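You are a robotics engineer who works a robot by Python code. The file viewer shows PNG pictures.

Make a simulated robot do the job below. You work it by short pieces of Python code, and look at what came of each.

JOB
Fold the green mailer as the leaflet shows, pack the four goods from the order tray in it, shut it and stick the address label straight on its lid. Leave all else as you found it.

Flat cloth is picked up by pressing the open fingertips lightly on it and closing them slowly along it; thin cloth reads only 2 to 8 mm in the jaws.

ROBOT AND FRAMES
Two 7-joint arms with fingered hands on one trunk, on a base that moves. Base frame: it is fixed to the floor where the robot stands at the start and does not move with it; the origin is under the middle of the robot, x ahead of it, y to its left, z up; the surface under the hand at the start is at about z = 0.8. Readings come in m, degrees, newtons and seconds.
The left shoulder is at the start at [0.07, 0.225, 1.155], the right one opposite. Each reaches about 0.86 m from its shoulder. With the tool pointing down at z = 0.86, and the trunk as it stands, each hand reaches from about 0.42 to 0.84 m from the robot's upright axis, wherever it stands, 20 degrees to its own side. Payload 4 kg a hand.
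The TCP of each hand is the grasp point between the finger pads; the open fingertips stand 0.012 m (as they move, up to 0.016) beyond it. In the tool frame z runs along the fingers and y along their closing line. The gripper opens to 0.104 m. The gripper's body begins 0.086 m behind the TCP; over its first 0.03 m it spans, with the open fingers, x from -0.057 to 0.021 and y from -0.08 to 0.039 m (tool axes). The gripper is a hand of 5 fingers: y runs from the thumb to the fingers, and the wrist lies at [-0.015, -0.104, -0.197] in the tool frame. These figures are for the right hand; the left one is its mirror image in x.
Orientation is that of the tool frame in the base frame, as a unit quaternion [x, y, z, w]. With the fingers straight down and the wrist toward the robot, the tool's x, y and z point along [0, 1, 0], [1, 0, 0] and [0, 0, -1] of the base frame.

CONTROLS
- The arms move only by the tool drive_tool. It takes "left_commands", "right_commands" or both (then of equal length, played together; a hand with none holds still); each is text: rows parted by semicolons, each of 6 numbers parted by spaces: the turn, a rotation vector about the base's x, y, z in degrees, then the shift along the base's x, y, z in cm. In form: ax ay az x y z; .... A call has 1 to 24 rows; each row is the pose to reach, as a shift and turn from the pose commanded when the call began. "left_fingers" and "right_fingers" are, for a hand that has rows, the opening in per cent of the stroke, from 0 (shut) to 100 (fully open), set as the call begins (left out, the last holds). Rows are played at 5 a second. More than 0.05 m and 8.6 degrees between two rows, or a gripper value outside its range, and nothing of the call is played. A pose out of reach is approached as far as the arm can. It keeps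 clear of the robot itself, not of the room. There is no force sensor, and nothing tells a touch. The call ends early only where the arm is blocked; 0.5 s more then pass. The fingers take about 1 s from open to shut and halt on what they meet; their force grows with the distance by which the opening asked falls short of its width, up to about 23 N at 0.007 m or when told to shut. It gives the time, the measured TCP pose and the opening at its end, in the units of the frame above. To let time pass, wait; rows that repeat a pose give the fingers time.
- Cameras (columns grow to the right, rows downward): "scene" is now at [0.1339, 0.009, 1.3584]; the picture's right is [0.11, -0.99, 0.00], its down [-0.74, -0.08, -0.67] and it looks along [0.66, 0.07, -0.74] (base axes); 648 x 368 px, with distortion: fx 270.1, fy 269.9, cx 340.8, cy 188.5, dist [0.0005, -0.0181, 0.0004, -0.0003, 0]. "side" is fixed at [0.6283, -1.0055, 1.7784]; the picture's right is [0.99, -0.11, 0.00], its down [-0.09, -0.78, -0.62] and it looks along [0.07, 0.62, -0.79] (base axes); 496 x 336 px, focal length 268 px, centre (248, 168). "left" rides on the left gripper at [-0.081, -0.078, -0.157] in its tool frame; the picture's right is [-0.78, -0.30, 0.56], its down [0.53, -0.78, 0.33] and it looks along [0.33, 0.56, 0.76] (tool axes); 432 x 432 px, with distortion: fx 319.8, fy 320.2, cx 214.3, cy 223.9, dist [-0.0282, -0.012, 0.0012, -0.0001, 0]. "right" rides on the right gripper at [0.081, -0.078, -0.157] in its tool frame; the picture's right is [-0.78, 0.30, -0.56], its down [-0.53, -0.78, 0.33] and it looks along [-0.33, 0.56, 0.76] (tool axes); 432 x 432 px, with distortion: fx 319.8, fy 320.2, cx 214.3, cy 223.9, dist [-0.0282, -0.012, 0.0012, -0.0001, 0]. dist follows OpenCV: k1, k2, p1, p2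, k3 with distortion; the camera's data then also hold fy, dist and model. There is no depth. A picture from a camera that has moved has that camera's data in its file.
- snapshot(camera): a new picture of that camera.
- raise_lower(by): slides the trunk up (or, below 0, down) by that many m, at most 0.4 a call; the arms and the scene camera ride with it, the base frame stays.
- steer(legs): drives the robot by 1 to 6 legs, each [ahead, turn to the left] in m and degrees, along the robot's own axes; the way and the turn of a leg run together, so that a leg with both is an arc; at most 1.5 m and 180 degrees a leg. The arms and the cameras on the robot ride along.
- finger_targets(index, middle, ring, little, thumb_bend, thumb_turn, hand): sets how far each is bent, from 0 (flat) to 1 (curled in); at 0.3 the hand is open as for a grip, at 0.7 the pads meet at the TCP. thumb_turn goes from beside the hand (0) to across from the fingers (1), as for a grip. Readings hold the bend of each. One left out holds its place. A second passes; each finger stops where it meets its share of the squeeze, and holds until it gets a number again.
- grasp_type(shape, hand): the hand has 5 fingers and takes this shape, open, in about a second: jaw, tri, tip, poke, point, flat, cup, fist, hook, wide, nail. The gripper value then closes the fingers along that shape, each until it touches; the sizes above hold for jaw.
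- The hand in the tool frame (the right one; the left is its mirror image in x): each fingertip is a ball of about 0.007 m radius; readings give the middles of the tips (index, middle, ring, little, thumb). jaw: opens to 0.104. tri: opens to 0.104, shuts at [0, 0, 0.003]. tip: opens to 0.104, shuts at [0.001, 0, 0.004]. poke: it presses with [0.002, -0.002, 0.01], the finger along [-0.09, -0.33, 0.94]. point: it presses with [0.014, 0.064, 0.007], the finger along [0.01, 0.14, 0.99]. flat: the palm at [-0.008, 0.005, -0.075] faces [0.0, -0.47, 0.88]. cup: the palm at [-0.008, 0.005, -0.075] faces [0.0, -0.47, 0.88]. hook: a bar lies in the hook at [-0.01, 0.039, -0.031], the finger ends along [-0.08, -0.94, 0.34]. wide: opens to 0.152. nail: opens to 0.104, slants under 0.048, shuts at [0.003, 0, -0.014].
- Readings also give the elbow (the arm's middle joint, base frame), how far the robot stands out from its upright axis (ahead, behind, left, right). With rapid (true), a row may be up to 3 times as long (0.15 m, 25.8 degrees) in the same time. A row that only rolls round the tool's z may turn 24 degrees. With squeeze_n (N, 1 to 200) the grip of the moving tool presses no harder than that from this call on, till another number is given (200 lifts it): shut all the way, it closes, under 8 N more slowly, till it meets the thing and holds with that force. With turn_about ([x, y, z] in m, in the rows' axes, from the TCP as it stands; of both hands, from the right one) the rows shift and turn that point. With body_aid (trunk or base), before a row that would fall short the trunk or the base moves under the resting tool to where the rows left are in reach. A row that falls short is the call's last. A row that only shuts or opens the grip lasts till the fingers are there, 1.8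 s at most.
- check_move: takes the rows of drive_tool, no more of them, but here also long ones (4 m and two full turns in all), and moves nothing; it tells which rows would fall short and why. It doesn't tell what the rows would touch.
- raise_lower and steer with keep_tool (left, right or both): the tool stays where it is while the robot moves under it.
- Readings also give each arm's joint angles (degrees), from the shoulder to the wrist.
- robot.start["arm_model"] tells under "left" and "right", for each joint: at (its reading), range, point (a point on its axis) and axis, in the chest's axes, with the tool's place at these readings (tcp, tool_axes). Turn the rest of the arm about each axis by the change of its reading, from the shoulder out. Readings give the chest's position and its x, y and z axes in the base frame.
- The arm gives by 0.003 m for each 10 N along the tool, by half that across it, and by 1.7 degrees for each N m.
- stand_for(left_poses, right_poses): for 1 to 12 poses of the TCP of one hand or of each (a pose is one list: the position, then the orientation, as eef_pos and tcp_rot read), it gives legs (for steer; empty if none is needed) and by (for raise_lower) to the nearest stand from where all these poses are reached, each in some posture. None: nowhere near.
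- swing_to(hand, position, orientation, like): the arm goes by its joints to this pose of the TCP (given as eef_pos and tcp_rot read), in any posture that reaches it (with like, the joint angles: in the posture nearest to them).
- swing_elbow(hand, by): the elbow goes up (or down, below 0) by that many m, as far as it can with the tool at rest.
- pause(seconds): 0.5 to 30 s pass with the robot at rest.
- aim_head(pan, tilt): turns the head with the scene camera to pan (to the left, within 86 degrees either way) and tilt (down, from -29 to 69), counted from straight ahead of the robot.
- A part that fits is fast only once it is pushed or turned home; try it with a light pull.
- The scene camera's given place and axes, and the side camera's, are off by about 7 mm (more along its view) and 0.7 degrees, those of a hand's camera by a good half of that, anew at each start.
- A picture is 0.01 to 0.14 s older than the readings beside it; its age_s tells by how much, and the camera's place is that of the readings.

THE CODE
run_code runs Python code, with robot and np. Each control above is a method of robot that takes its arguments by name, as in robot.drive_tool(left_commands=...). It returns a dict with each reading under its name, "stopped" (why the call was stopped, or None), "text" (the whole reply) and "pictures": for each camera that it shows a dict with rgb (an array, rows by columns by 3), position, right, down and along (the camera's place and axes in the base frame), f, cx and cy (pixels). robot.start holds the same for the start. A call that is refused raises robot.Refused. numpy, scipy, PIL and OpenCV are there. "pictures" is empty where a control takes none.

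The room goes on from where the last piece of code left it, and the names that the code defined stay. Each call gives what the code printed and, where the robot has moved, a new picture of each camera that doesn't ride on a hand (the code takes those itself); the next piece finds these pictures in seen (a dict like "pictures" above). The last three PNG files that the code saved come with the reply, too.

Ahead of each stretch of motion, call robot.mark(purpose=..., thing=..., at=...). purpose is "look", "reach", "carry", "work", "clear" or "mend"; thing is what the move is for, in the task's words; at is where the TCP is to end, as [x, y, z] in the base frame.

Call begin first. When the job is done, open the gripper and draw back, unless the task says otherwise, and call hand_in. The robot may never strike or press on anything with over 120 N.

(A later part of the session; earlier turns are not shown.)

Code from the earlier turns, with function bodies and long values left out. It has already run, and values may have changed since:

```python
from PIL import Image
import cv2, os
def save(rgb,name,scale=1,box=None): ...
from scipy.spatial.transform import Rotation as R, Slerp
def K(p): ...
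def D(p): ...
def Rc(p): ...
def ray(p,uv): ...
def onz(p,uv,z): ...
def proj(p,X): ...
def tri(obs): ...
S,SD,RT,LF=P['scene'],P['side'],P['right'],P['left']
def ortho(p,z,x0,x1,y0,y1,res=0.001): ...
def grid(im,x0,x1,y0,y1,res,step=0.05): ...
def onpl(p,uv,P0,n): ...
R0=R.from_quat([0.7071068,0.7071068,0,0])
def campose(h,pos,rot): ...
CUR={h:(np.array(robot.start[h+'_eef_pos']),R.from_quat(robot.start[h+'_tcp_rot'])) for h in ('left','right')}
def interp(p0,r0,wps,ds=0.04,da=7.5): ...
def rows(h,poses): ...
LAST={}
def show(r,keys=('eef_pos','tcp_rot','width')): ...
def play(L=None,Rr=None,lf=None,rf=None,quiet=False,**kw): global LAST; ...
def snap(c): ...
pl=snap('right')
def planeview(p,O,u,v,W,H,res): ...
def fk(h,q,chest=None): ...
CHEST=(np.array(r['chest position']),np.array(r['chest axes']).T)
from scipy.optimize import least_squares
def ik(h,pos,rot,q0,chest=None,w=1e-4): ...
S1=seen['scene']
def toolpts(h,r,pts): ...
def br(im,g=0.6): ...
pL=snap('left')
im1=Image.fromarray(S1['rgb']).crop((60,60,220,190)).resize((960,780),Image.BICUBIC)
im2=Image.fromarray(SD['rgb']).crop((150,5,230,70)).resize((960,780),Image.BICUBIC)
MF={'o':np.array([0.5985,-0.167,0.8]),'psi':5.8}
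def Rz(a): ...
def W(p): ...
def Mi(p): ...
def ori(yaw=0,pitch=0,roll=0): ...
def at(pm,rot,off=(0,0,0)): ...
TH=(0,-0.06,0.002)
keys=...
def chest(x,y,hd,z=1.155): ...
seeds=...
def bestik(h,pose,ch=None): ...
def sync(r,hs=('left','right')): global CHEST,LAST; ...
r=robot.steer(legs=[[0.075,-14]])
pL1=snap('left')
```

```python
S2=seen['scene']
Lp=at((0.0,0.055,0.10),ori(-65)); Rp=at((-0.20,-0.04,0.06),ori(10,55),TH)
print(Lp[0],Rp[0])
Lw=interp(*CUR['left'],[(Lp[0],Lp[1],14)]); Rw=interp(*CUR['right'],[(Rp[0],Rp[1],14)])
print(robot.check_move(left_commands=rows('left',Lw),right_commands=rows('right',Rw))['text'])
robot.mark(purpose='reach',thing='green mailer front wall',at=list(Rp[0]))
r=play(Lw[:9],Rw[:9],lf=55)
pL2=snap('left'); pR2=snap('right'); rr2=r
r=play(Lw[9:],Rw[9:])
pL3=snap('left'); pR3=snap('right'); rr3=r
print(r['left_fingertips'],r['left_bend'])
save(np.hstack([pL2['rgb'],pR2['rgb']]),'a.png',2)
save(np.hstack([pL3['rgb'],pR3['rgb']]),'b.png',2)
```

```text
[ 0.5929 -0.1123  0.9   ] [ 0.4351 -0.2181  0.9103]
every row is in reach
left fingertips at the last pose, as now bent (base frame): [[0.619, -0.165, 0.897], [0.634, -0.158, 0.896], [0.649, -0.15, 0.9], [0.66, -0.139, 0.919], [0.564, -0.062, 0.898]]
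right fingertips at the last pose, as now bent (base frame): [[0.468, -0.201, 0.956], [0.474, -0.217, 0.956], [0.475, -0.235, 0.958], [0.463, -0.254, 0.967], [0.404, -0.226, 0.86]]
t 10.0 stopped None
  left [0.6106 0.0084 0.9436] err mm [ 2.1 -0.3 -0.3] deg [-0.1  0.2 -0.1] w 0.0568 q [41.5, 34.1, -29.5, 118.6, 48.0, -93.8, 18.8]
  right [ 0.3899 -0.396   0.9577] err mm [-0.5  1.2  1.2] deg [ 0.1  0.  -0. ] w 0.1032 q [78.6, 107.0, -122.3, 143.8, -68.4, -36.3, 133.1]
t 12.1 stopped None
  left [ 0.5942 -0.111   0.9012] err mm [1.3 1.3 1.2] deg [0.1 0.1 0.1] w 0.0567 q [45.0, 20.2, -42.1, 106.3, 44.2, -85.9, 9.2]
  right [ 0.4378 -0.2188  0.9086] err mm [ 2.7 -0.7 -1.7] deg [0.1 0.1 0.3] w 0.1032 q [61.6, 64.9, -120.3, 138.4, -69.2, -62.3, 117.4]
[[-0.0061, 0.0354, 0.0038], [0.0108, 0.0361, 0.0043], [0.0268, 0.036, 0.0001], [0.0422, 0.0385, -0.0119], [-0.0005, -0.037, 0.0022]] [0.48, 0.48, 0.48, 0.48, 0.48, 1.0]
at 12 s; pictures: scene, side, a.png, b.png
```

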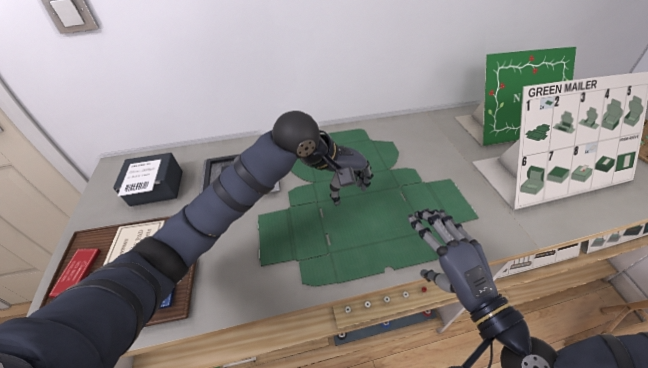

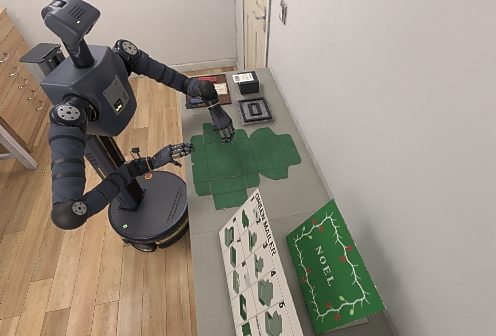

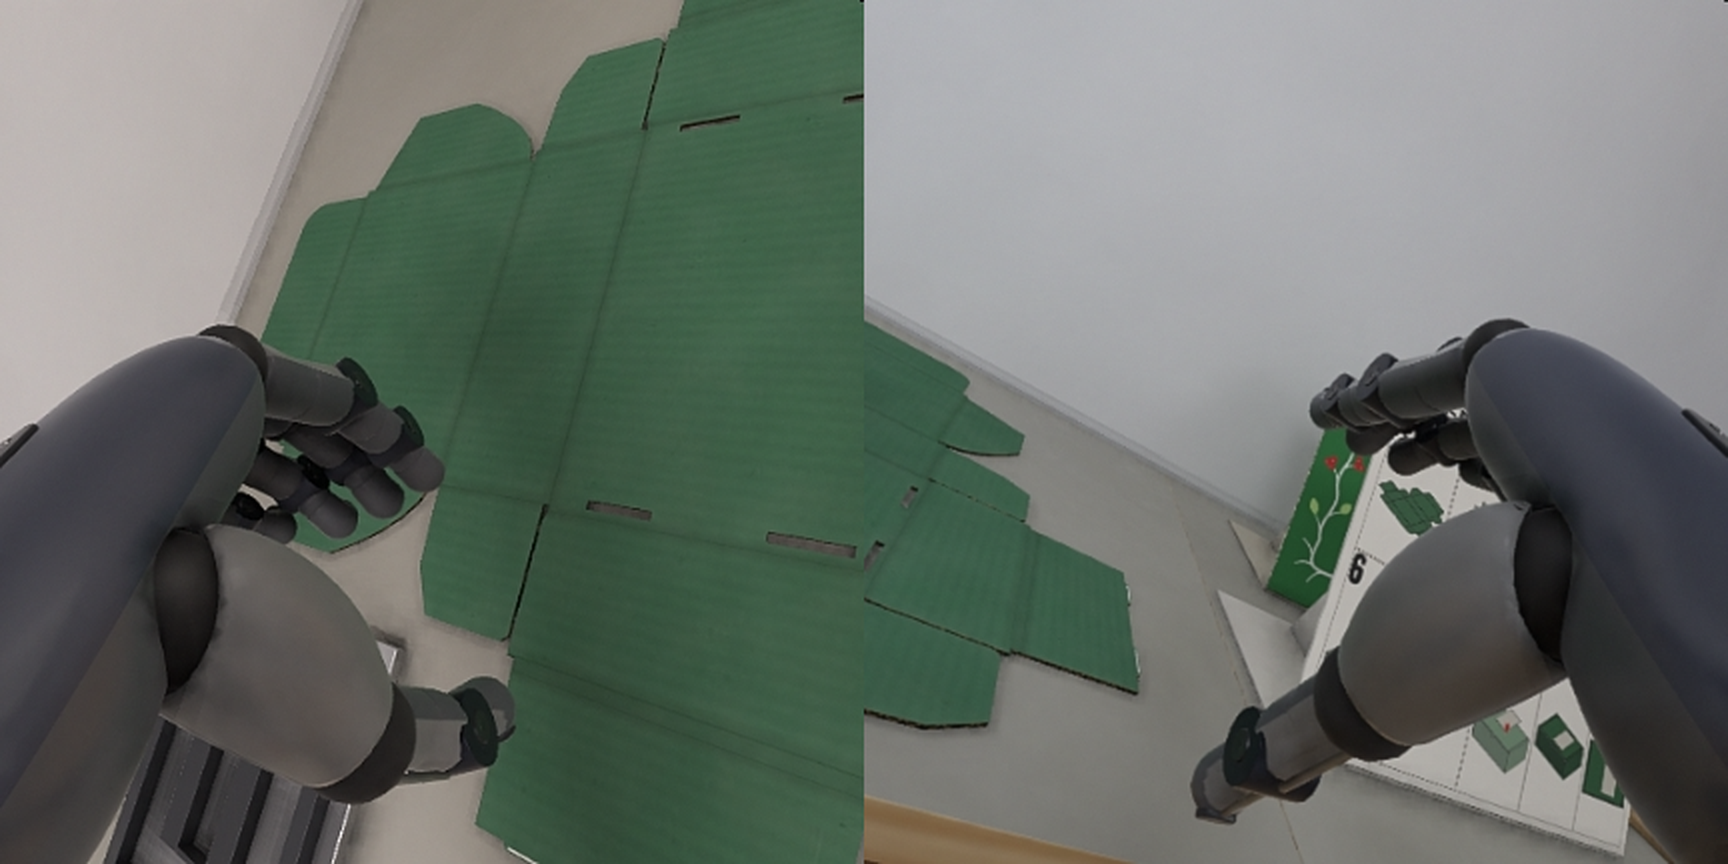

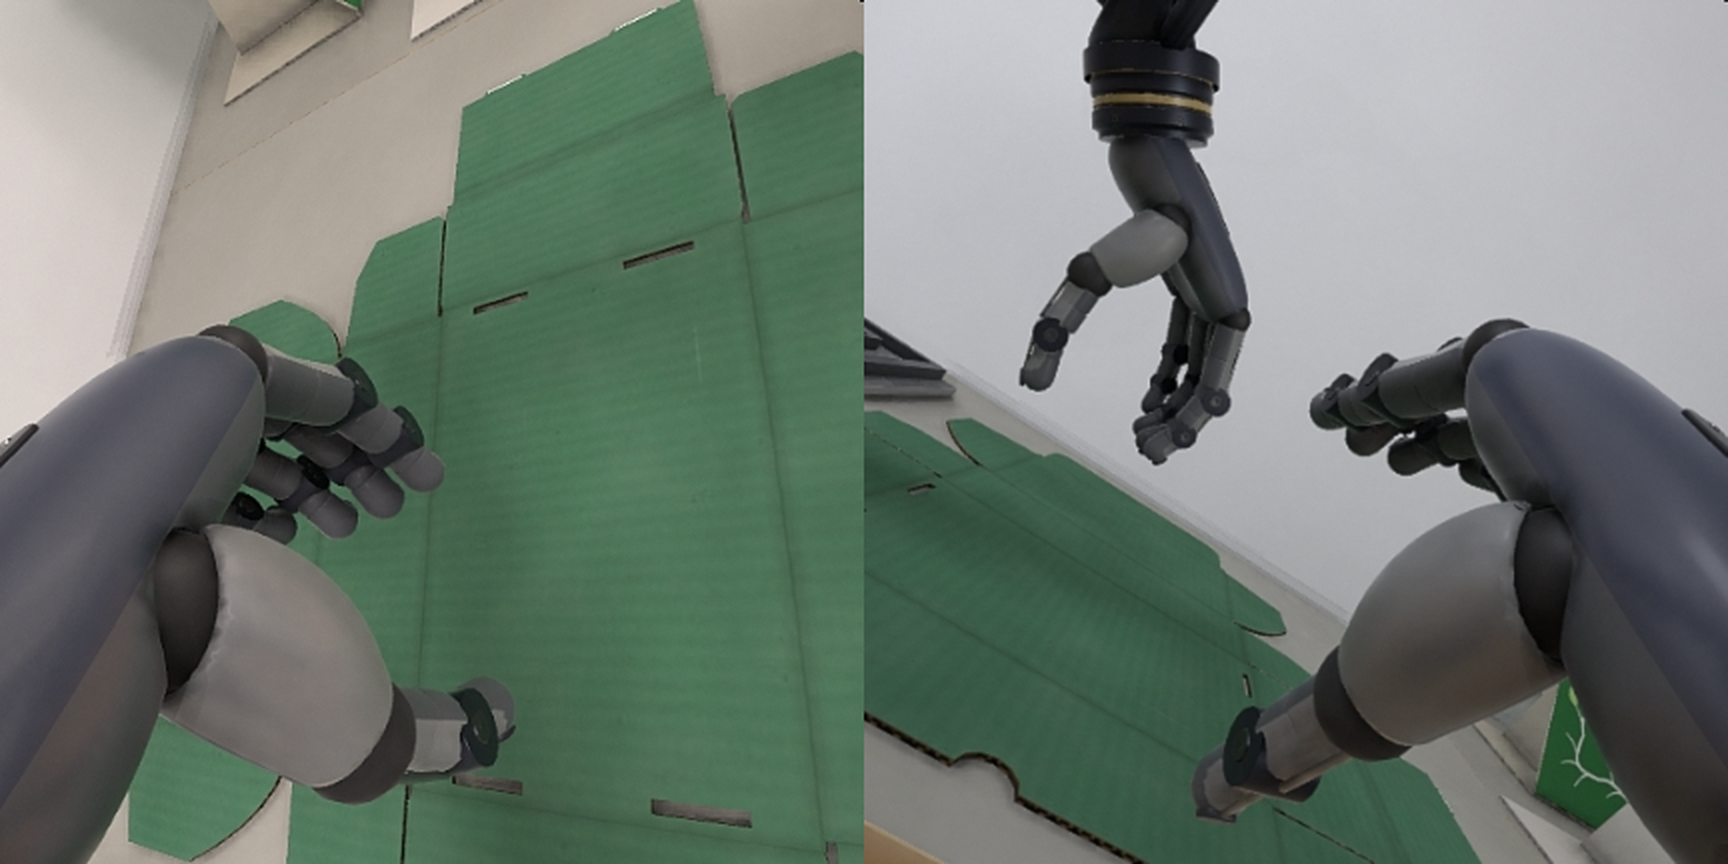

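```python
z5=lambda x,y:(x/5-0.5,y/5+100-0.5)
z2=lambda x,y:(x/2-0.5,y/2-0.5)
z2r=lambda x,y:((x-864)/2-0.5,y/2-0.5)
z25=lambda x,y:(x/2.5-0.5,y/2.5-0.5)
z3=lambda x,y:(x/3-0.5,y/3-0.5)
V={'RT':('right',RT),'R2':('right',pR2),'R3':('right',pR3),'L1':('left',pL1),'L2':('left',pL2),'L3':('left',pL3),'S':('scene',S),'SD':('side',SD),'S2':('scene',S2)}
OB={'BL':{'RT':z5(624,608),'L2':z2(546,507),'L3':z2(408,786),'S':z25(941,458)},
'BR':{'RT':z5(1209,901),'L2':z2(645,128),'L3':z2(440,315),'R2':z2r(930,480),'S':z25(1149,460)},
'FL':{'RT':z5(409,1112),'L3':z2(829,843),'S':z25(954,575)},
'FR':{'L3':z2(746,220),'S':z25(1195,576)},
'sLB':{'RT':z5(592,722),'L2':z2(619,510),'R3':z2r(921,488),'S':z25(948,483)},
'sLF':{'RT':z5(480,982),'L2':z2(811,545),'L3':z2(701,813),'S':z25(955,544)},
'sRB':{'RT':z5(1182,997),'L2':z2(710,122),'L3':z2(500,303),'R2':z2r(910,496),'R3':z2r(1247,685)},
'sRF':{'L3':z2(658,255),'S':z25(1178,544)},
'iLB':{'RT':z5(103,375),'L2':z2(476,825),'L1':z2(819,507),'S':z25(805,462),'SD':z3(686,360)},
'iRB':{'L3':z2(463,105),'R2':z2r(1123,573),'S':z25(1287,464)},
'iRF':{'R2':z2r(1138,689),'RT':z2(588,781),'S':z25(1346,569),'SD':z3(648,630)},
'wLf':{'RT':z5(682,97),'L1':z2(654,222),'S':z25(888,351),'SD':z3(807,380)},
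'wLn':{'RT':z5(622,202),'L1':z2(718,251),'L2':z2(331,550),'L3':z2(192,858)},
'wRf':{'L2':z2(421,118),'R2':z2r(1024,434),'S':z25(1149,352),'SD':z3(863,533)},
'wRn':{'L2':z2(479,103),'L3':z2(281,300),'R2':z2r(1019,453)},
'eBL1':{'RT':z5(479,361),'L2':z2(424,614),'L1':z2(821,328)},
'eBR1':{'L2':z2(589,57),'L3':z2(376,242),'R2':z2r(1030,495)},
'eFR1':{'R2':z2r(989,722),'S':z25(1289,619)},
}
CAL={c:np.zeros(6) for c in ('left','right','scene','side')}
def corr(p,c,x=None,extra=None):
    x=CAL[c] if x is None else x
    if extra is not None: x=x+extra
    q=dict(p); M=Rc(p); q['position']=np.array(p['position'])+M@x[:3]
    q['right'],q['down'],q['along']=(M@R.from_rotvec(x[3:]).as_matrix()).T; return q
names=list(OB); cams=list(CAL); vs=list(V)
X0=np.array([onz(V[list(OB[n])[0]][1],OB[n][list(OB[n])[0]],0.8)[:2] for n in names])
FT=[('R3','right',rr3,4,(177-0.5,393-0.5)),('R3','right',rr3,0,(230.0,205)),('L3','left',rr3,0,z2(423,470)),('L3','left',rr3,1,z2(381,495)),('L3','left',rr3,2,z2(336,515))]
def unpack(x):
    cal={c:x[6*i:6*i+6] for i,c in enumerate(cams)}; k=24
    ex={v_:x[k+6*i:k+6*i+6] for i,v_ in enumerate(vs)}; k+=6*len(vs)
    return cal,ex,x[k],x[k+1:].reshape(-1,2)
def res(x,pr=False):
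    cal,ex,z,X=unpack(x); out=[]
    pv={v_:corr(V[v_][1],V[v_][0],cal[V[v_][0]],ex[v_]) for v_ in vs}
    for n,xy in zip(names,X):
        for v_,uv in OB[n].items():
            e=proj(pv[v_],[xy[0],xy[1],z])[0]-uv; out+=list(e/0.7)
            if pr and np.abs(e).max()>1.2: print(n,v_,e)
    for v_,h,rr,i,uv in FT:
        e=proj(corr(V[v_][1],h,cal[h]),toolpts(h,rr,rr[h+'_fingertips'][i]))[0]-uv; out+=list(e/3)
        if pr: print('ft',v_,i,e)
    for c in cams:
        s=(0.004,0.007) if c in('left','right') else (0.007,0.012)
        out+=list(cal[c][:3]/s[0])+list(cal[c][3:]/s[1])
    for v_ in vs: out+=list(ex[v_][:3]/0.001)+list(ex[v_][3:]/0.002)
    return np.array(out)
x0=np.r_[np.zeros(24+6*len(vs)),0.8,X0.ravel()]
s=least_squares(res,x0,x_scale=0.003,loss='soft_l1'); res(s.x,True)
cal,ex,zt,X=unpack(s.x); print(zt); 
for c in cams: print(c,cal[c][:3]*1000,np.degrees(cal[c][3:]))
for n,xy in zip(names,X): print(n,xy,Mi([xy[0],xy[1],zt]))
save(pR3['rgb'],'a.png',8,(60,140,200,250))
```

```text
eFR1 S [0.4849 2.1345]
ft R3 4 [ 1.0875 -1.3578]
ft R3 0 [0.0931 2.2771]
ft L3 0 [-0.3904  0.292 ]
ft L3 1 [0.7832 0.7144]
ft L3 2 [1.2319 1.463 ]
0.8027665159229316
left [-0.5863 -2.8659  8.2358] [-0.4419 -0.2398 -0.0759]
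right [-3.3801 -0.1091  1.3072] [-0.1282 -0.0801  0.1945]
scene [ 2.9491  1.1468 -1.3482] [ 0.0615 -0.0901  0.0803]
side [-0.3968 -1.8839  0.9032] [ 0.2075 -0.1886 -0.0705]
BL [ 0.6615 -0.0362] [0.0759 0.1237 0.0028]
BR [ 0.6843 -0.2694] [ 0.0751 -0.1106  0.0028]
FL [ 0.5053 -0.0532] [-0.0812  0.1227  0.0028]
FR [ 0.5282 -0.2845] [-0.0818 -0.1098  0.0028]
sLB [ 0.6241 -0.0454] [0.0378 0.1184 0.0028]
sLF [ 0.5428 -0.0533] [-0.0439  0.1187  0.0028]
sRB [ 0.6463 -0.2688] [ 0.0373 -0.1061  0.0028]
sRF [ 0.5653 -0.2765] [-0.0441 -0.1055  0.0028]
iLB [0.6383 0.1147] [0.0681 0.2762 0.0028]
iRB [ 0.6916 -0.4229] [ 0.0668 -0.264   0.0028]
iRF [ 0.552  -0.4362] [-0.0735 -0.2632  0.0028]
wLf [0.8477 0.0358] [0.2684 0.1766 0.0028]
wLn [0.7926 0.0299] [0.213  0.1762 0.0028]
wRf [ 0.8809 -0.3039] [ 0.2671 -0.1647  0.0028]
wRn [ 0.8259 -0.3094] [ 0.2118 -0.1647  0.0028]
eBL1 [0.7081 0.0386] [0.1298 0.1934 0.0028]
eBR1 [ 0.7446 -0.3342] [ 0.1284 -0.1811  0.0028]
eFR1 [ 0.483  -0.3612] [-0.1346 -0.1816  0.0028]
at 12 s; pictures: a.png
```

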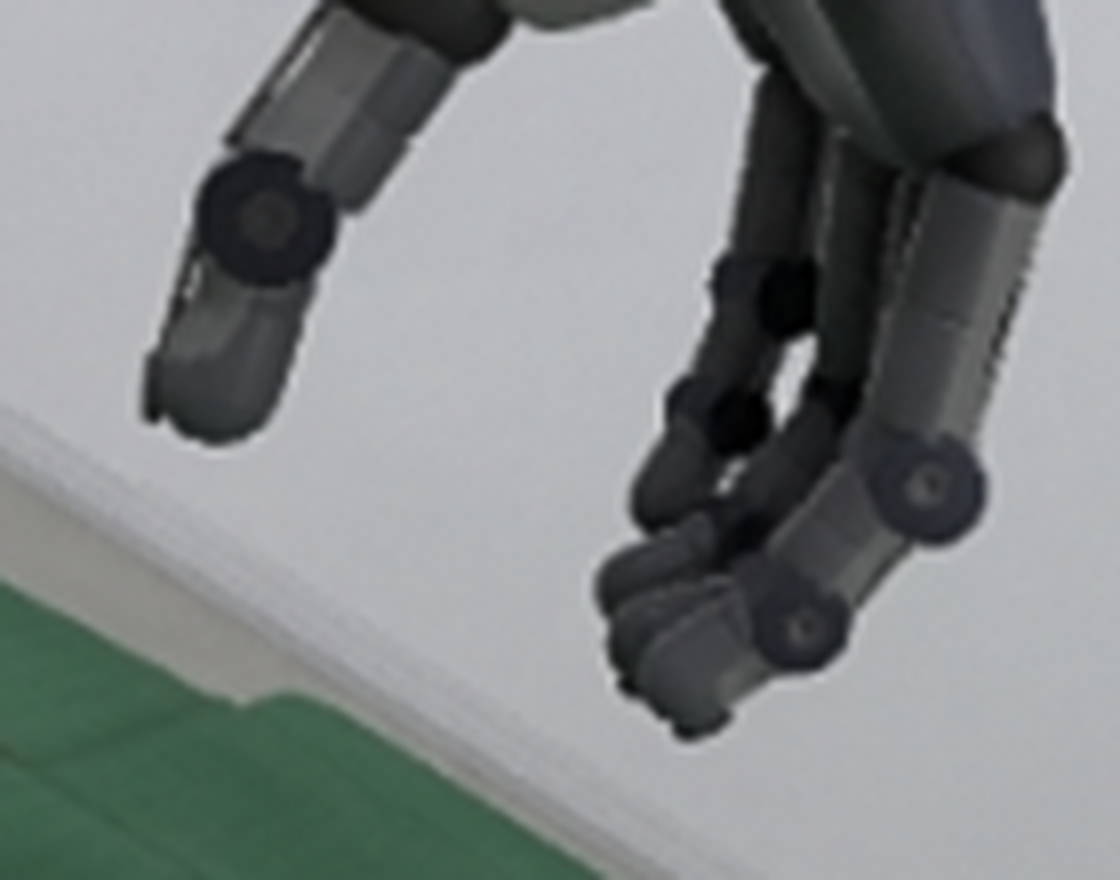

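```python
CAL.update(cal)
Xd=dict(zip(names,X))
c=np.mean([Xd[k] for k in('BL','BR','FL','FR')],0)
d=(Xd['iLB']-Xd['iRB'])+(Xd['wLf']-Xd['wRf'])+(Xd['BL']-Xd['BR'])+(Xd['FL']-Xd['FR'])
MF['o']=np.array([c[0],c[1],0.8]); MF['psi']=np.degrees(np.arctan2(-d[0],d[1])); print(MF)
def snapc(c): return corr(snap(c),c)
def orthoM(p,z,u0,u1,v0,v1,res=0.0005,step=0.02):
    us=np.arange(u1,u0,-res); vs_=np.arange(v1,v0,-res)
    Vv,Uu=np.meshgrid(vs_,us); pts=W(np.stack([Uu.ravel(),Vv.ravel(),np.full(Uu.size,z)],1))
    uv=proj(p,pts).reshape(Uu.shape+(2,)).astype(np.float32)
    cc=((pts-p['position'])@Rc(p)); bad=((cc[:,2]<0.01)|(np.hypot(cc[:,0],cc[:,1])>1.6*cc[:,2])).reshape(Uu.shape); uv[bad]=-10
    return grid(cv2.remap(np.asarray(p['rgb']),uv[...,0],uv[...,1],cv2.INTER_CUBIC),u0,u1,v0,v1,res,step)
save(orthoM(corr(RT,'right',extra=ex['RT']),0.003,-0.2,0.4,-0.3,0.3),'a.png')
save(orthoM(corr(pL3,'left',extra=ex['L3']),0.003,-0.2,0.3,-0.3,0.3),'b.png')
save(orthoM(corr(pR3,'right',extra=ex['R3']),0.003,-0.22,-0.04,-0.1,0.1,res=0.0002,step=0.01),'c.png')
```

```text
{'o': array([ 0.5948, -0.1608,  0.8   ]), 'psi': np.float64(5.627429370422151)}
at 12 s; pictures: a.png, b.png, c.png
```

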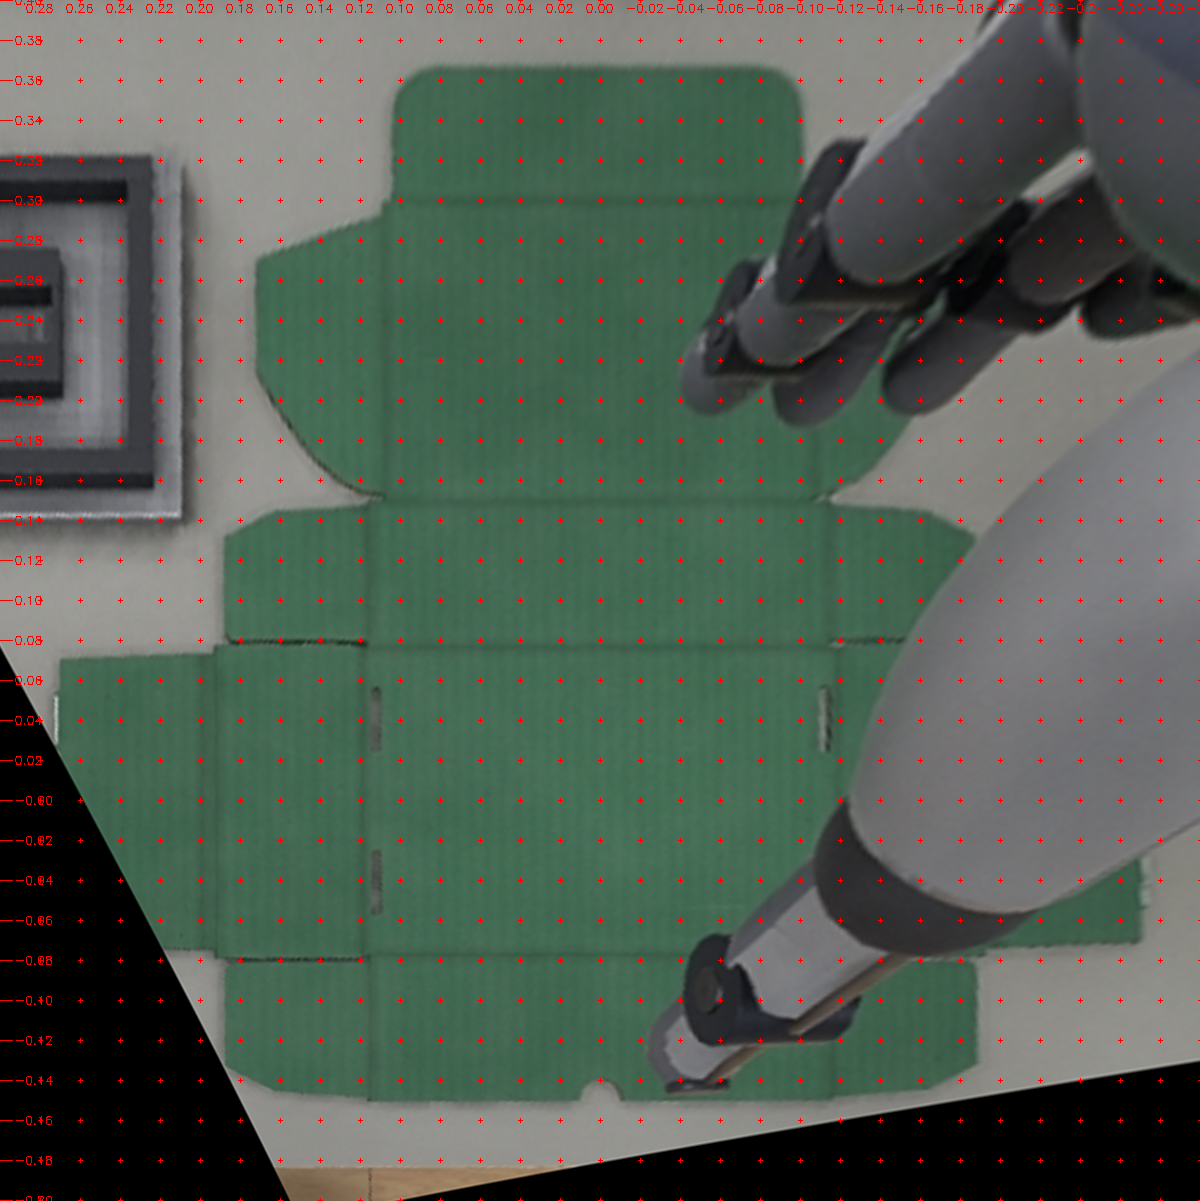

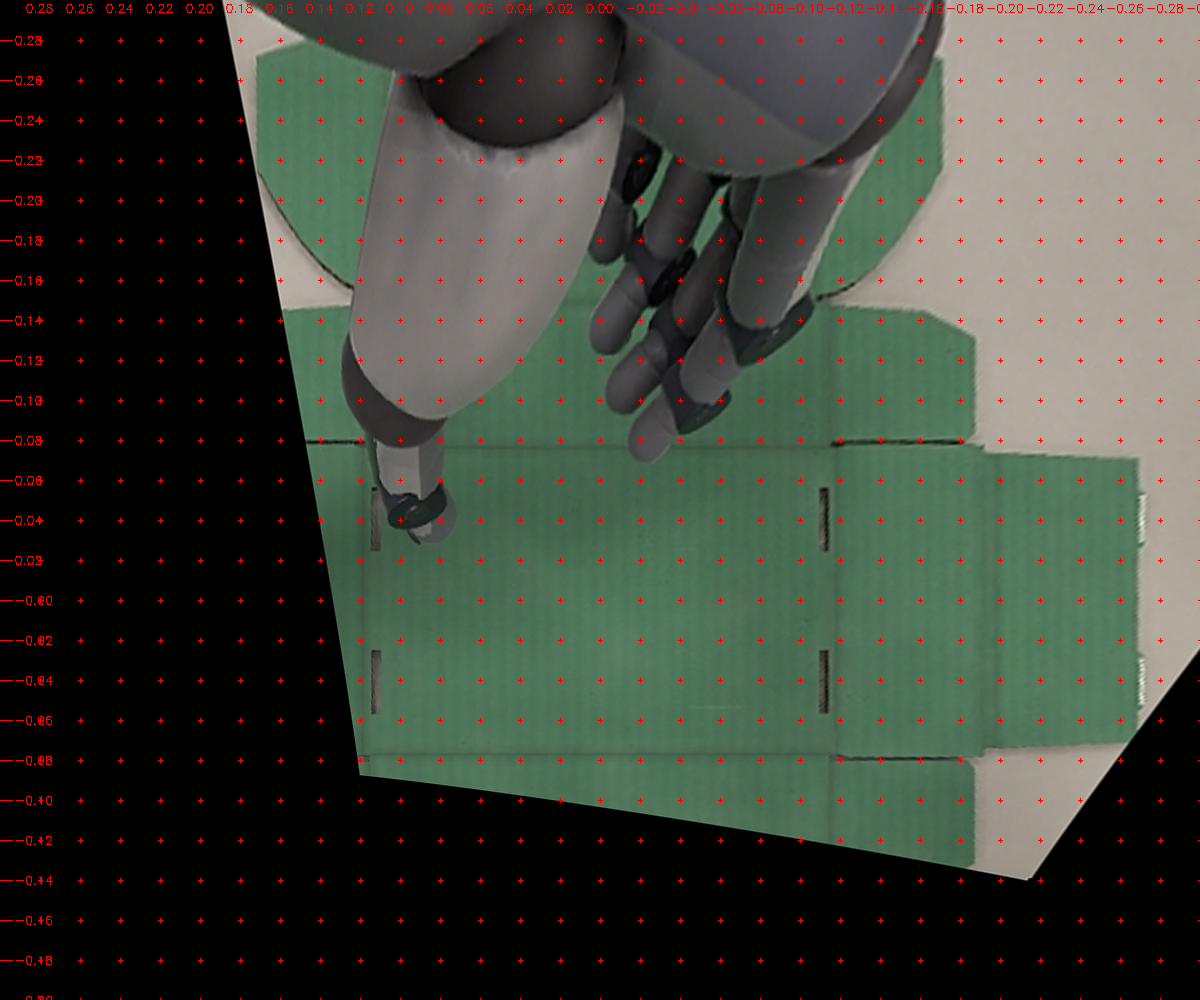

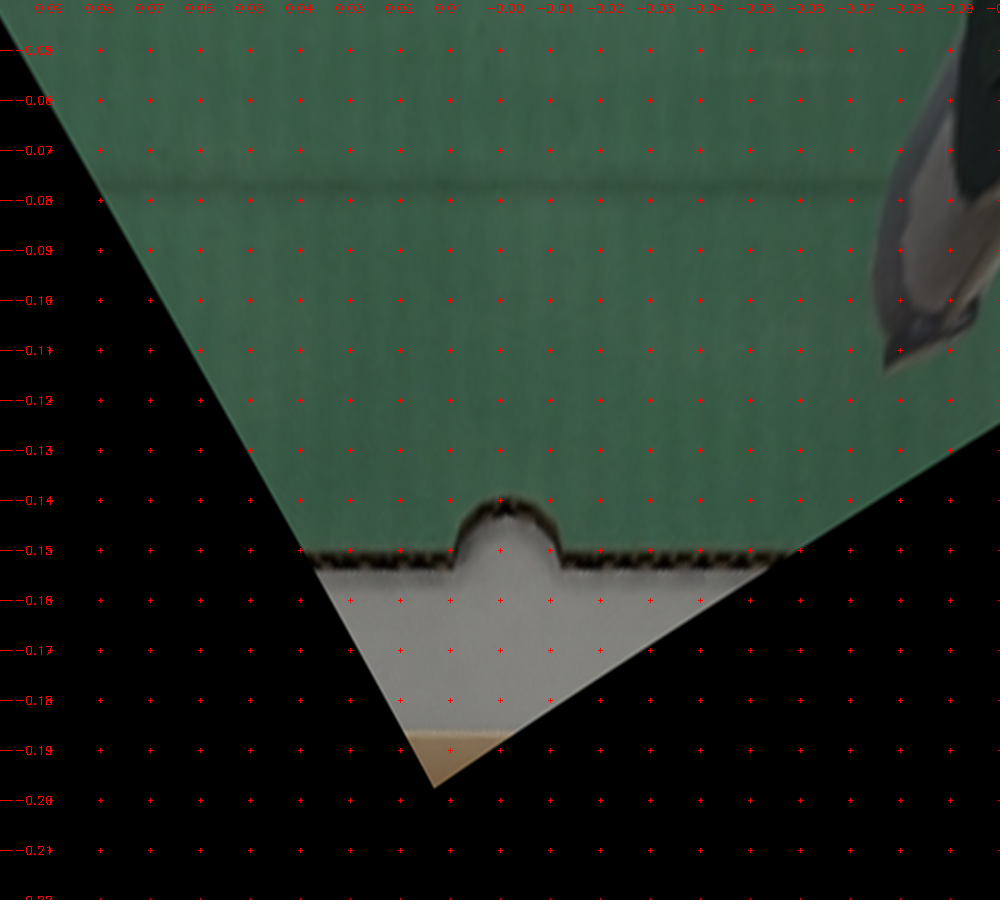

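```python
TH55=np.array([0.0005,-0.037,0.0022])
def tips(h,r=None):
    r=r or LAST
    return Mi(toolpts(h,r,r[h+'_fingertips']))
def go(L=None,Rr=None,ds=0.04,da=7.5,**kw):
    return play(interp(*CUR['left'],L,ds,da) if L else None,interp(*CUR['right'],Rr,ds,da) if Rr else None,**kw)
rs=ori(0,46)
Lh=at((0.0,0.06,0.0125),ori(-70))
robot.mark(purpose='reach',thing='green mailer front wall',at=list(at((-0.165,-0.055,0.0095),rs,TH55)[0]))
r=go([at((0,0.06,0.03),ori(-70))+(3,),Lh+(4,)],[at((-0.167,-0.055,0.025),rs,TH55)+(4,),at((-0.165,-0.055,0.0095),rs,TH55)+(3,)],rf=55)
print(tips('left'),tips('right')); print(r['left_fingertips'],r['right_fingertips'],r['left_bend'],r['right_bend'])
pa,pb=snapc('left'),snapc('right')
save(np.hstack([pa['rgb'],pb['rgb']]),'a.png',2)
```

```text
t 14.5 stopped None
  left [ 0.59   -0.1036  0.8137] err mm [ 1.  -2.5  1.2] deg [-0.1 -0.  -0.1] w 0.0569 q [36.5, 23.4, -44.4, 102.0, 44.0, -73.4, -0.8]
  right [ 0.4598 -0.2295  0.8384] err mm [-0.3  0.4  0.8] deg [ 0.2  0.1 -0.2] w 0.0564 q [56.5, 54.7, -117.5, 130.8, -54.5, -72.0, 111.8]
[[ 0.0071  0.0221  0.01  ]
 [ 0.0232  0.0272  0.0095]
 [ 0.0383  0.0327  0.0137]
 [ 0.0536  0.0356  0.0257]
 [-0.0123  0.0921  0.0114]] [[-0.1138 -0.0492  0.0614]
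 [-0.1141 -0.0663  0.0609]
 [-0.1168 -0.0828  0.0641]
 [-0.1229 -0.0978  0.0741]
 [-0.1645 -0.0554  0.0088]]
[[-0.0061, 0.0354, 0.0038], [0.0108, 0.0361, 0.0043], [0.0268, 0.036, 0.0001], [0.0422, 0.0385, -0.0119], [-0.0005, -0.037, 0.0022]] [[0.0061, 0.0355, 0.0037], [-0.011, 0.035, 0.0037], [-0.0275, 0.0355, -0.0004], [-0.0425, 0.0385, -0.0118], [-0.0005, -0.0375, 0.0038]] [0.48, 0.48, 0.48, 0.48, 0.48, 1.0] [0.48, 0.48, 0.48, 0.48, 0.49, 1.0]
at 15 s; pictures: scene, side, a.png
```

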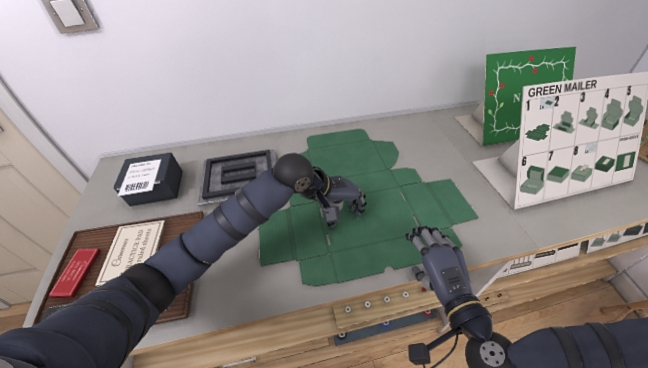

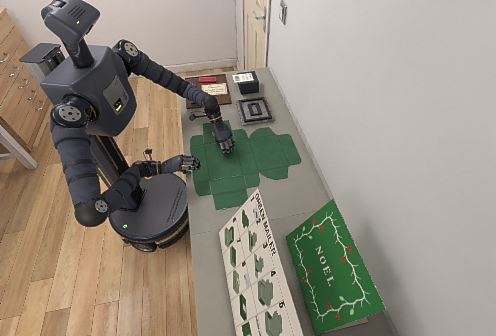

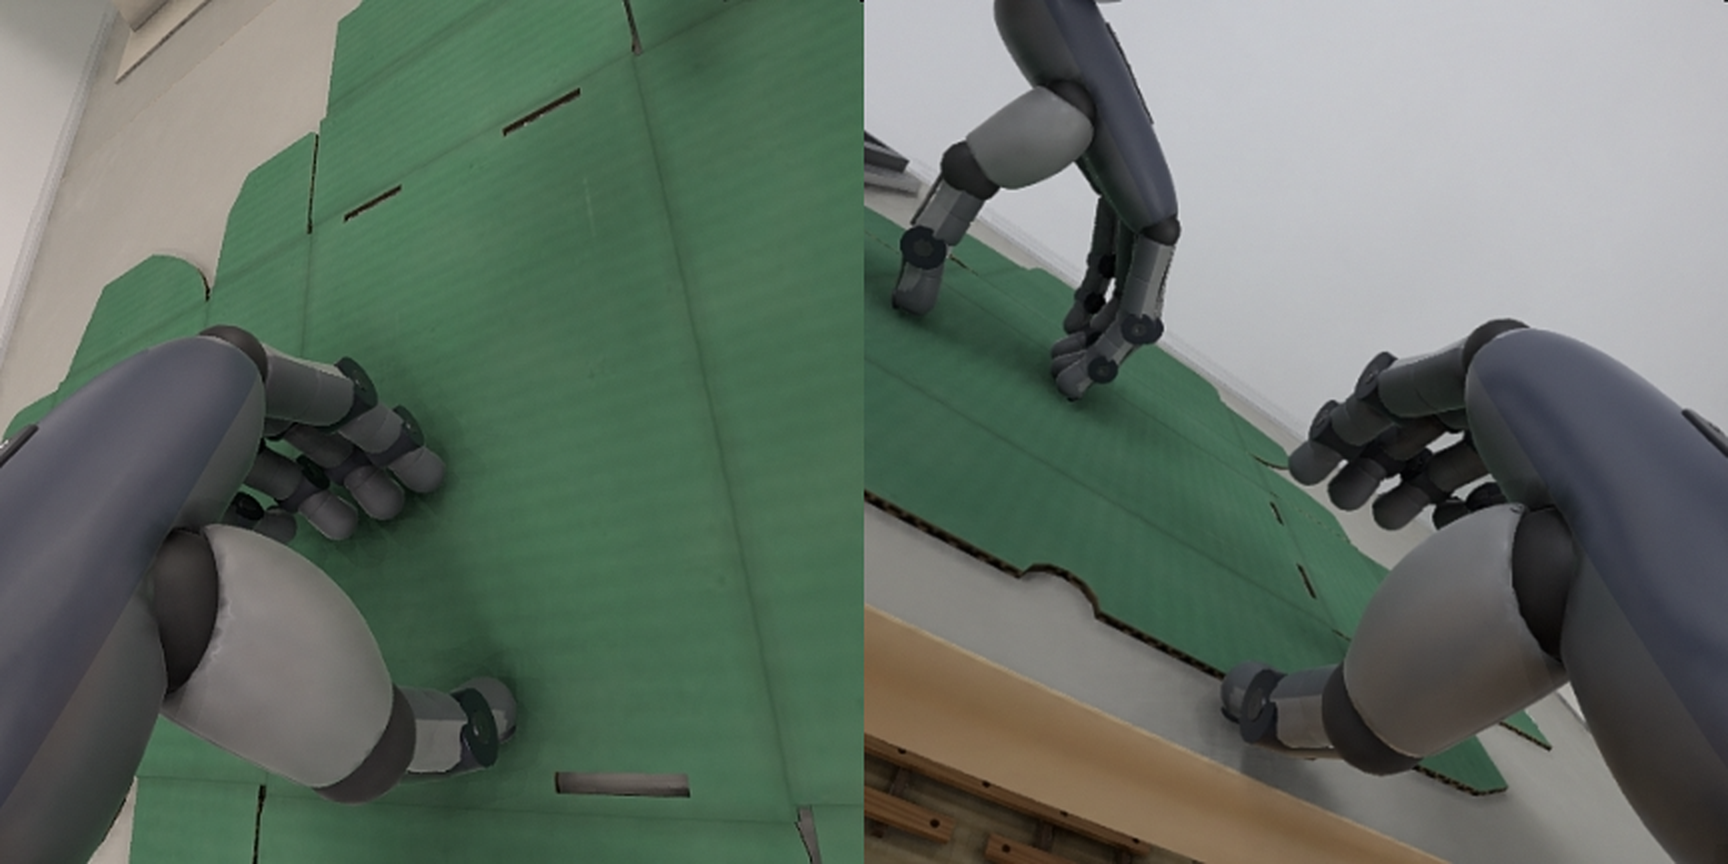

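```python
robot.mark(purpose='work',thing='green mailer front wall',at=list(at((-0.148,-0.055,0.0095),rs,TH55)[0]))
Lh=at((0.0,0.06,0.0095),ori(-70))
r=go([Lh+(2,)],[at((-0.16,-0.055,0.0095),rs,TH55)+(2,),at((-0.148,-0.055,0.0095),rs,TH55)+(4,)])
def rep(r=None):
    r=r or LAST
    for h in('left','right'): print(h,'tips M',np.round(tips(h,r)[[0,1,4]]*1000,1).tolist(),'tool',np.round(np.array(r[h+'_fingertips'])[[0,1,4]]*1000,1).tolist(),r[h+'_bend'])
def both(name='a.png',s=2):
    global pa,pb
    pa,pb=snapc('left'),snapc('right')
    save(np.hstack([pa['rgb'],pb['rgb']]),name,s)
rep(); both()
save(pb['rgb'],'b.png',8,(140,300,260,400))
```

```text
t 16.2 stopped None
  left [ 0.5903 -0.1035  0.8138] err mm [ 1.3 -2.4  4.3] deg [-0.2 -0.3  0. ] w 0.0564 q [36.5, 23.4, -44.4, 102.0, 43.8, -73.2, -0.9]
  right [ 0.4744 -0.2271  0.8397] err mm [-2.6  1.1  2.1] deg [ 0.1  0.4 -0.1] w 0.0577 q [57.4, 53.5, -115.9, 129.4, -51.8, -70.7, 111.4]
left tips M [[7.5, 23.2, 10.2], [23.6, 27.6, 9.4], [-10.9, 91.6, 10.8]] tool [[-5.7, 34.4, 3.7], [10.9, 35.8, 4.6], [0.4, -36.1, 2.8]] [0.48, 0.48, 0.48, 0.48, 0.48, 1.0]
right tips M [[-98.9, -48.1, 62.5], [-99.3, -65.2, 62.1], [-151.2, -54.6, 10.7]] tool [[6.1, 35.5, 3.7], [-11.0, 35.0, 3.7], [-0.6, -38.1, 2.5]] [0.48, 0.48, 0.48, 0.48, 0.48, 1.0]
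at 16 s; pictures: scene, side, a.png, b.png
```

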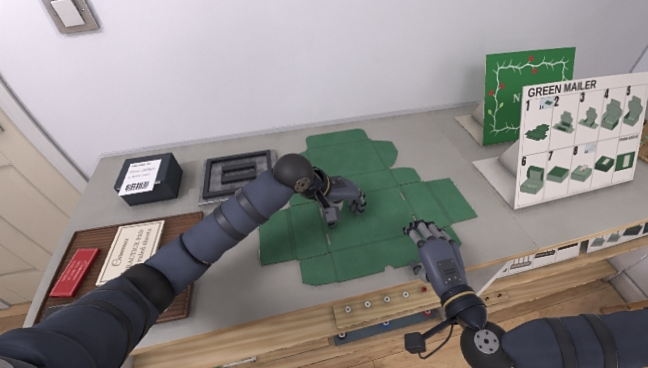

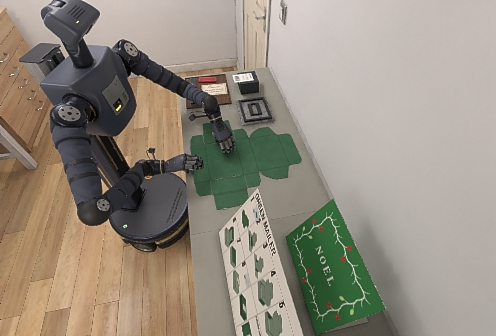

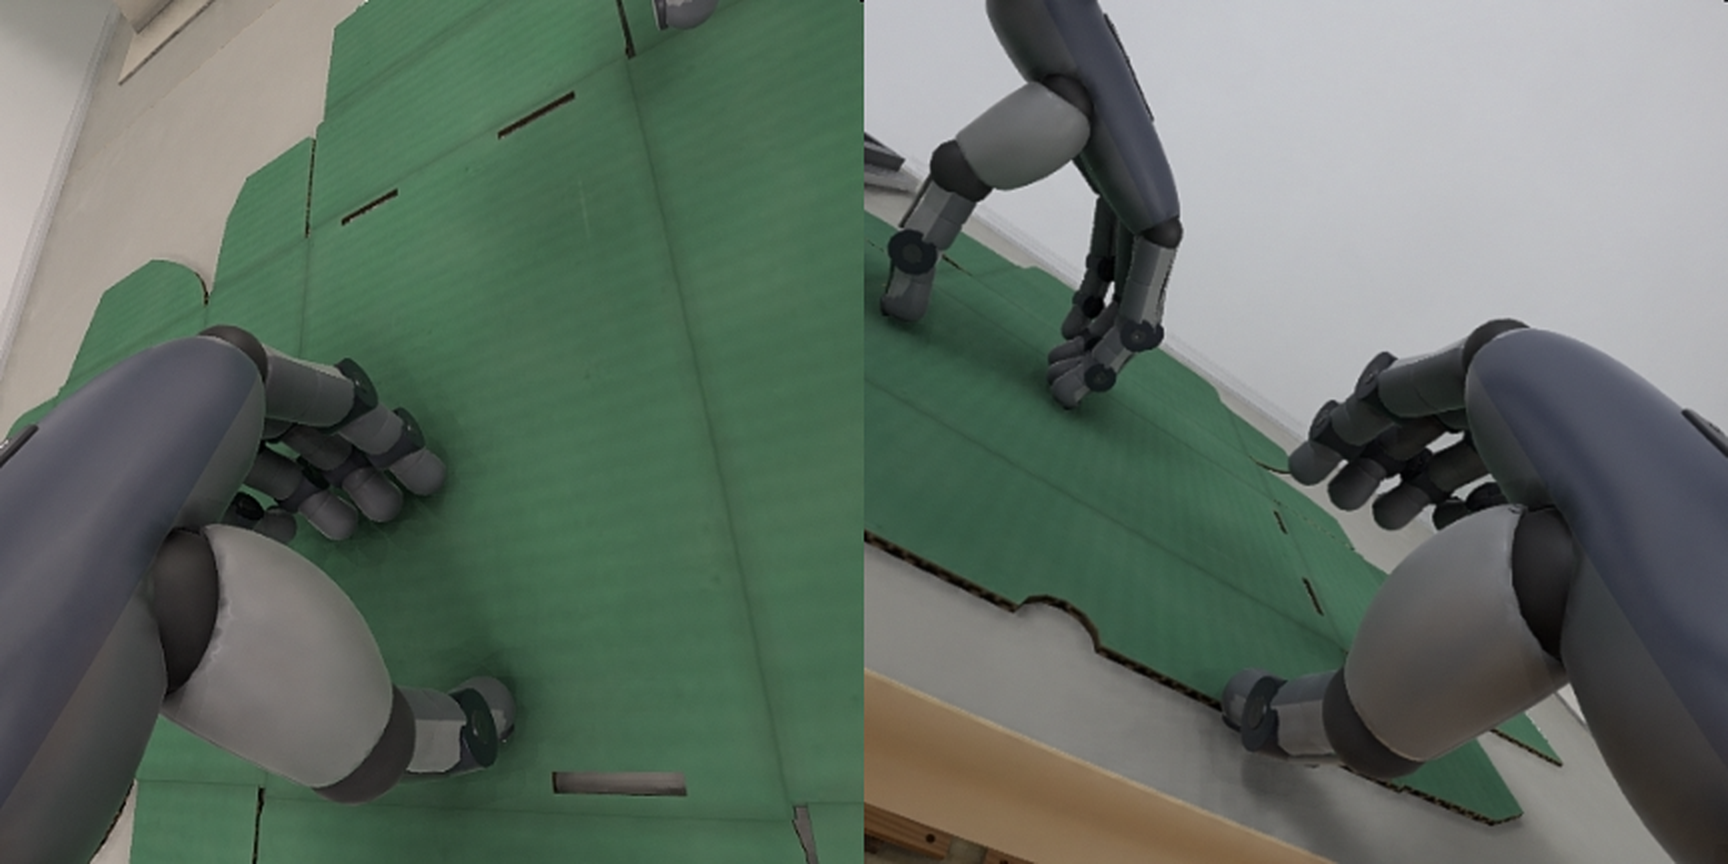

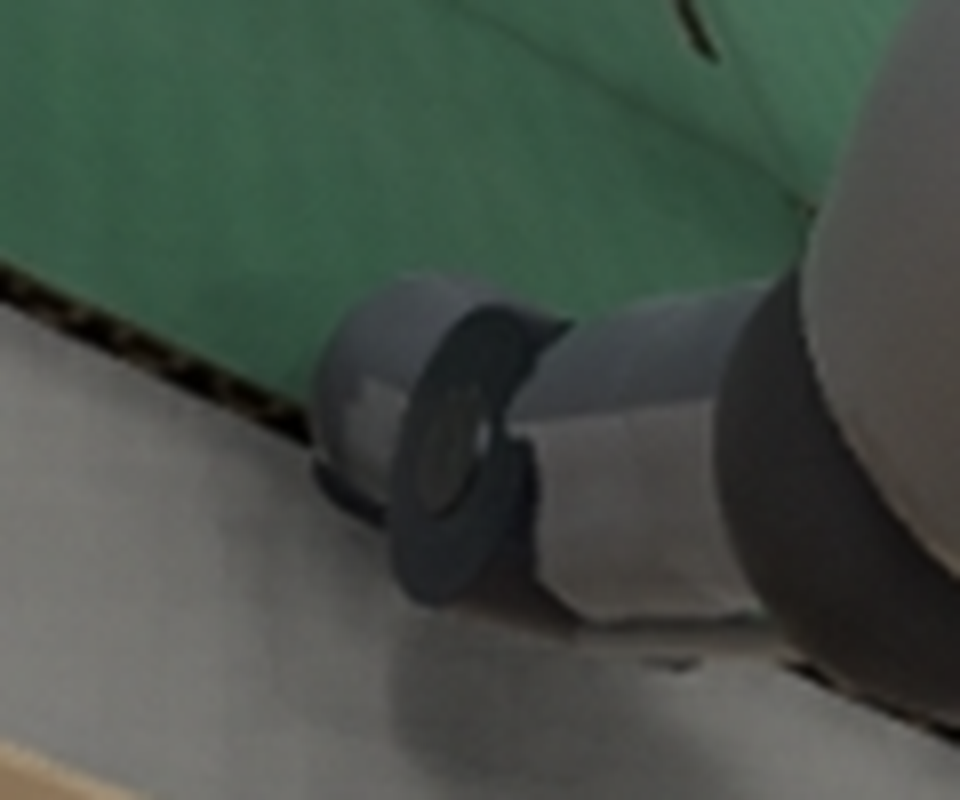

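```python
def fw(th,rad=0.0700,v=-0.055):
    t=np.radians(th); return at((-0.076-rad*np.cos(t)-0.0022,v,0.0015+rad*np.sin(t)+0.0092),rs,TH55)
robot.mark(purpose='work',thing='green mailer front wall',at=list(fw(30)[0]))
r=play(Rr=[fw(t) for t in (2,5,9,14,19,25,30)])
rep(); both()
```

```text
t 18.1 stopped None
  left [ 0.5913 -0.1011  0.8139] err mm [2.3 0.  4.4] deg [-0.1 -0.  -0.1] w 0.0509 q [36.5, 23.3, -44.5, 101.7, 43.8, -73.2, -0.9]
  right [ 0.4856 -0.2256  0.874 ] err mm [-0.5  1.7  0.2] deg [ 0.3  0.1 -0. ] w 0.0576 q [61.4, 54.6, -114.0, 133.3, -46.4, -69.9, 108.2]
left tips M [[7.1, 27.7, 10.2], [24.4, 32.3, 10.0], [-9.2, 89.8, 10.3]] tool [[-6.5, 31.8, 3.8], [11.4, 33.4, 4.0], [-0.6, -32.1, 3.5]] [0.51, 0.5, 0.48, 0.48, 0.51, 1.0]
right tips M [[-87.7, -47.8, 96.9], [-88.1, -64.9, 96.5], [-138.1, -53.4, 46.4]] tool [[6.1, 35.5, 3.7], [-11.0, 35.0, 3.7], [0.2, -35.9, 2.7]] [0.48, 0.48, 0.48, 0.48, 0.47, 1.0]
at 18 s; pictures: scene, side, a.png
```

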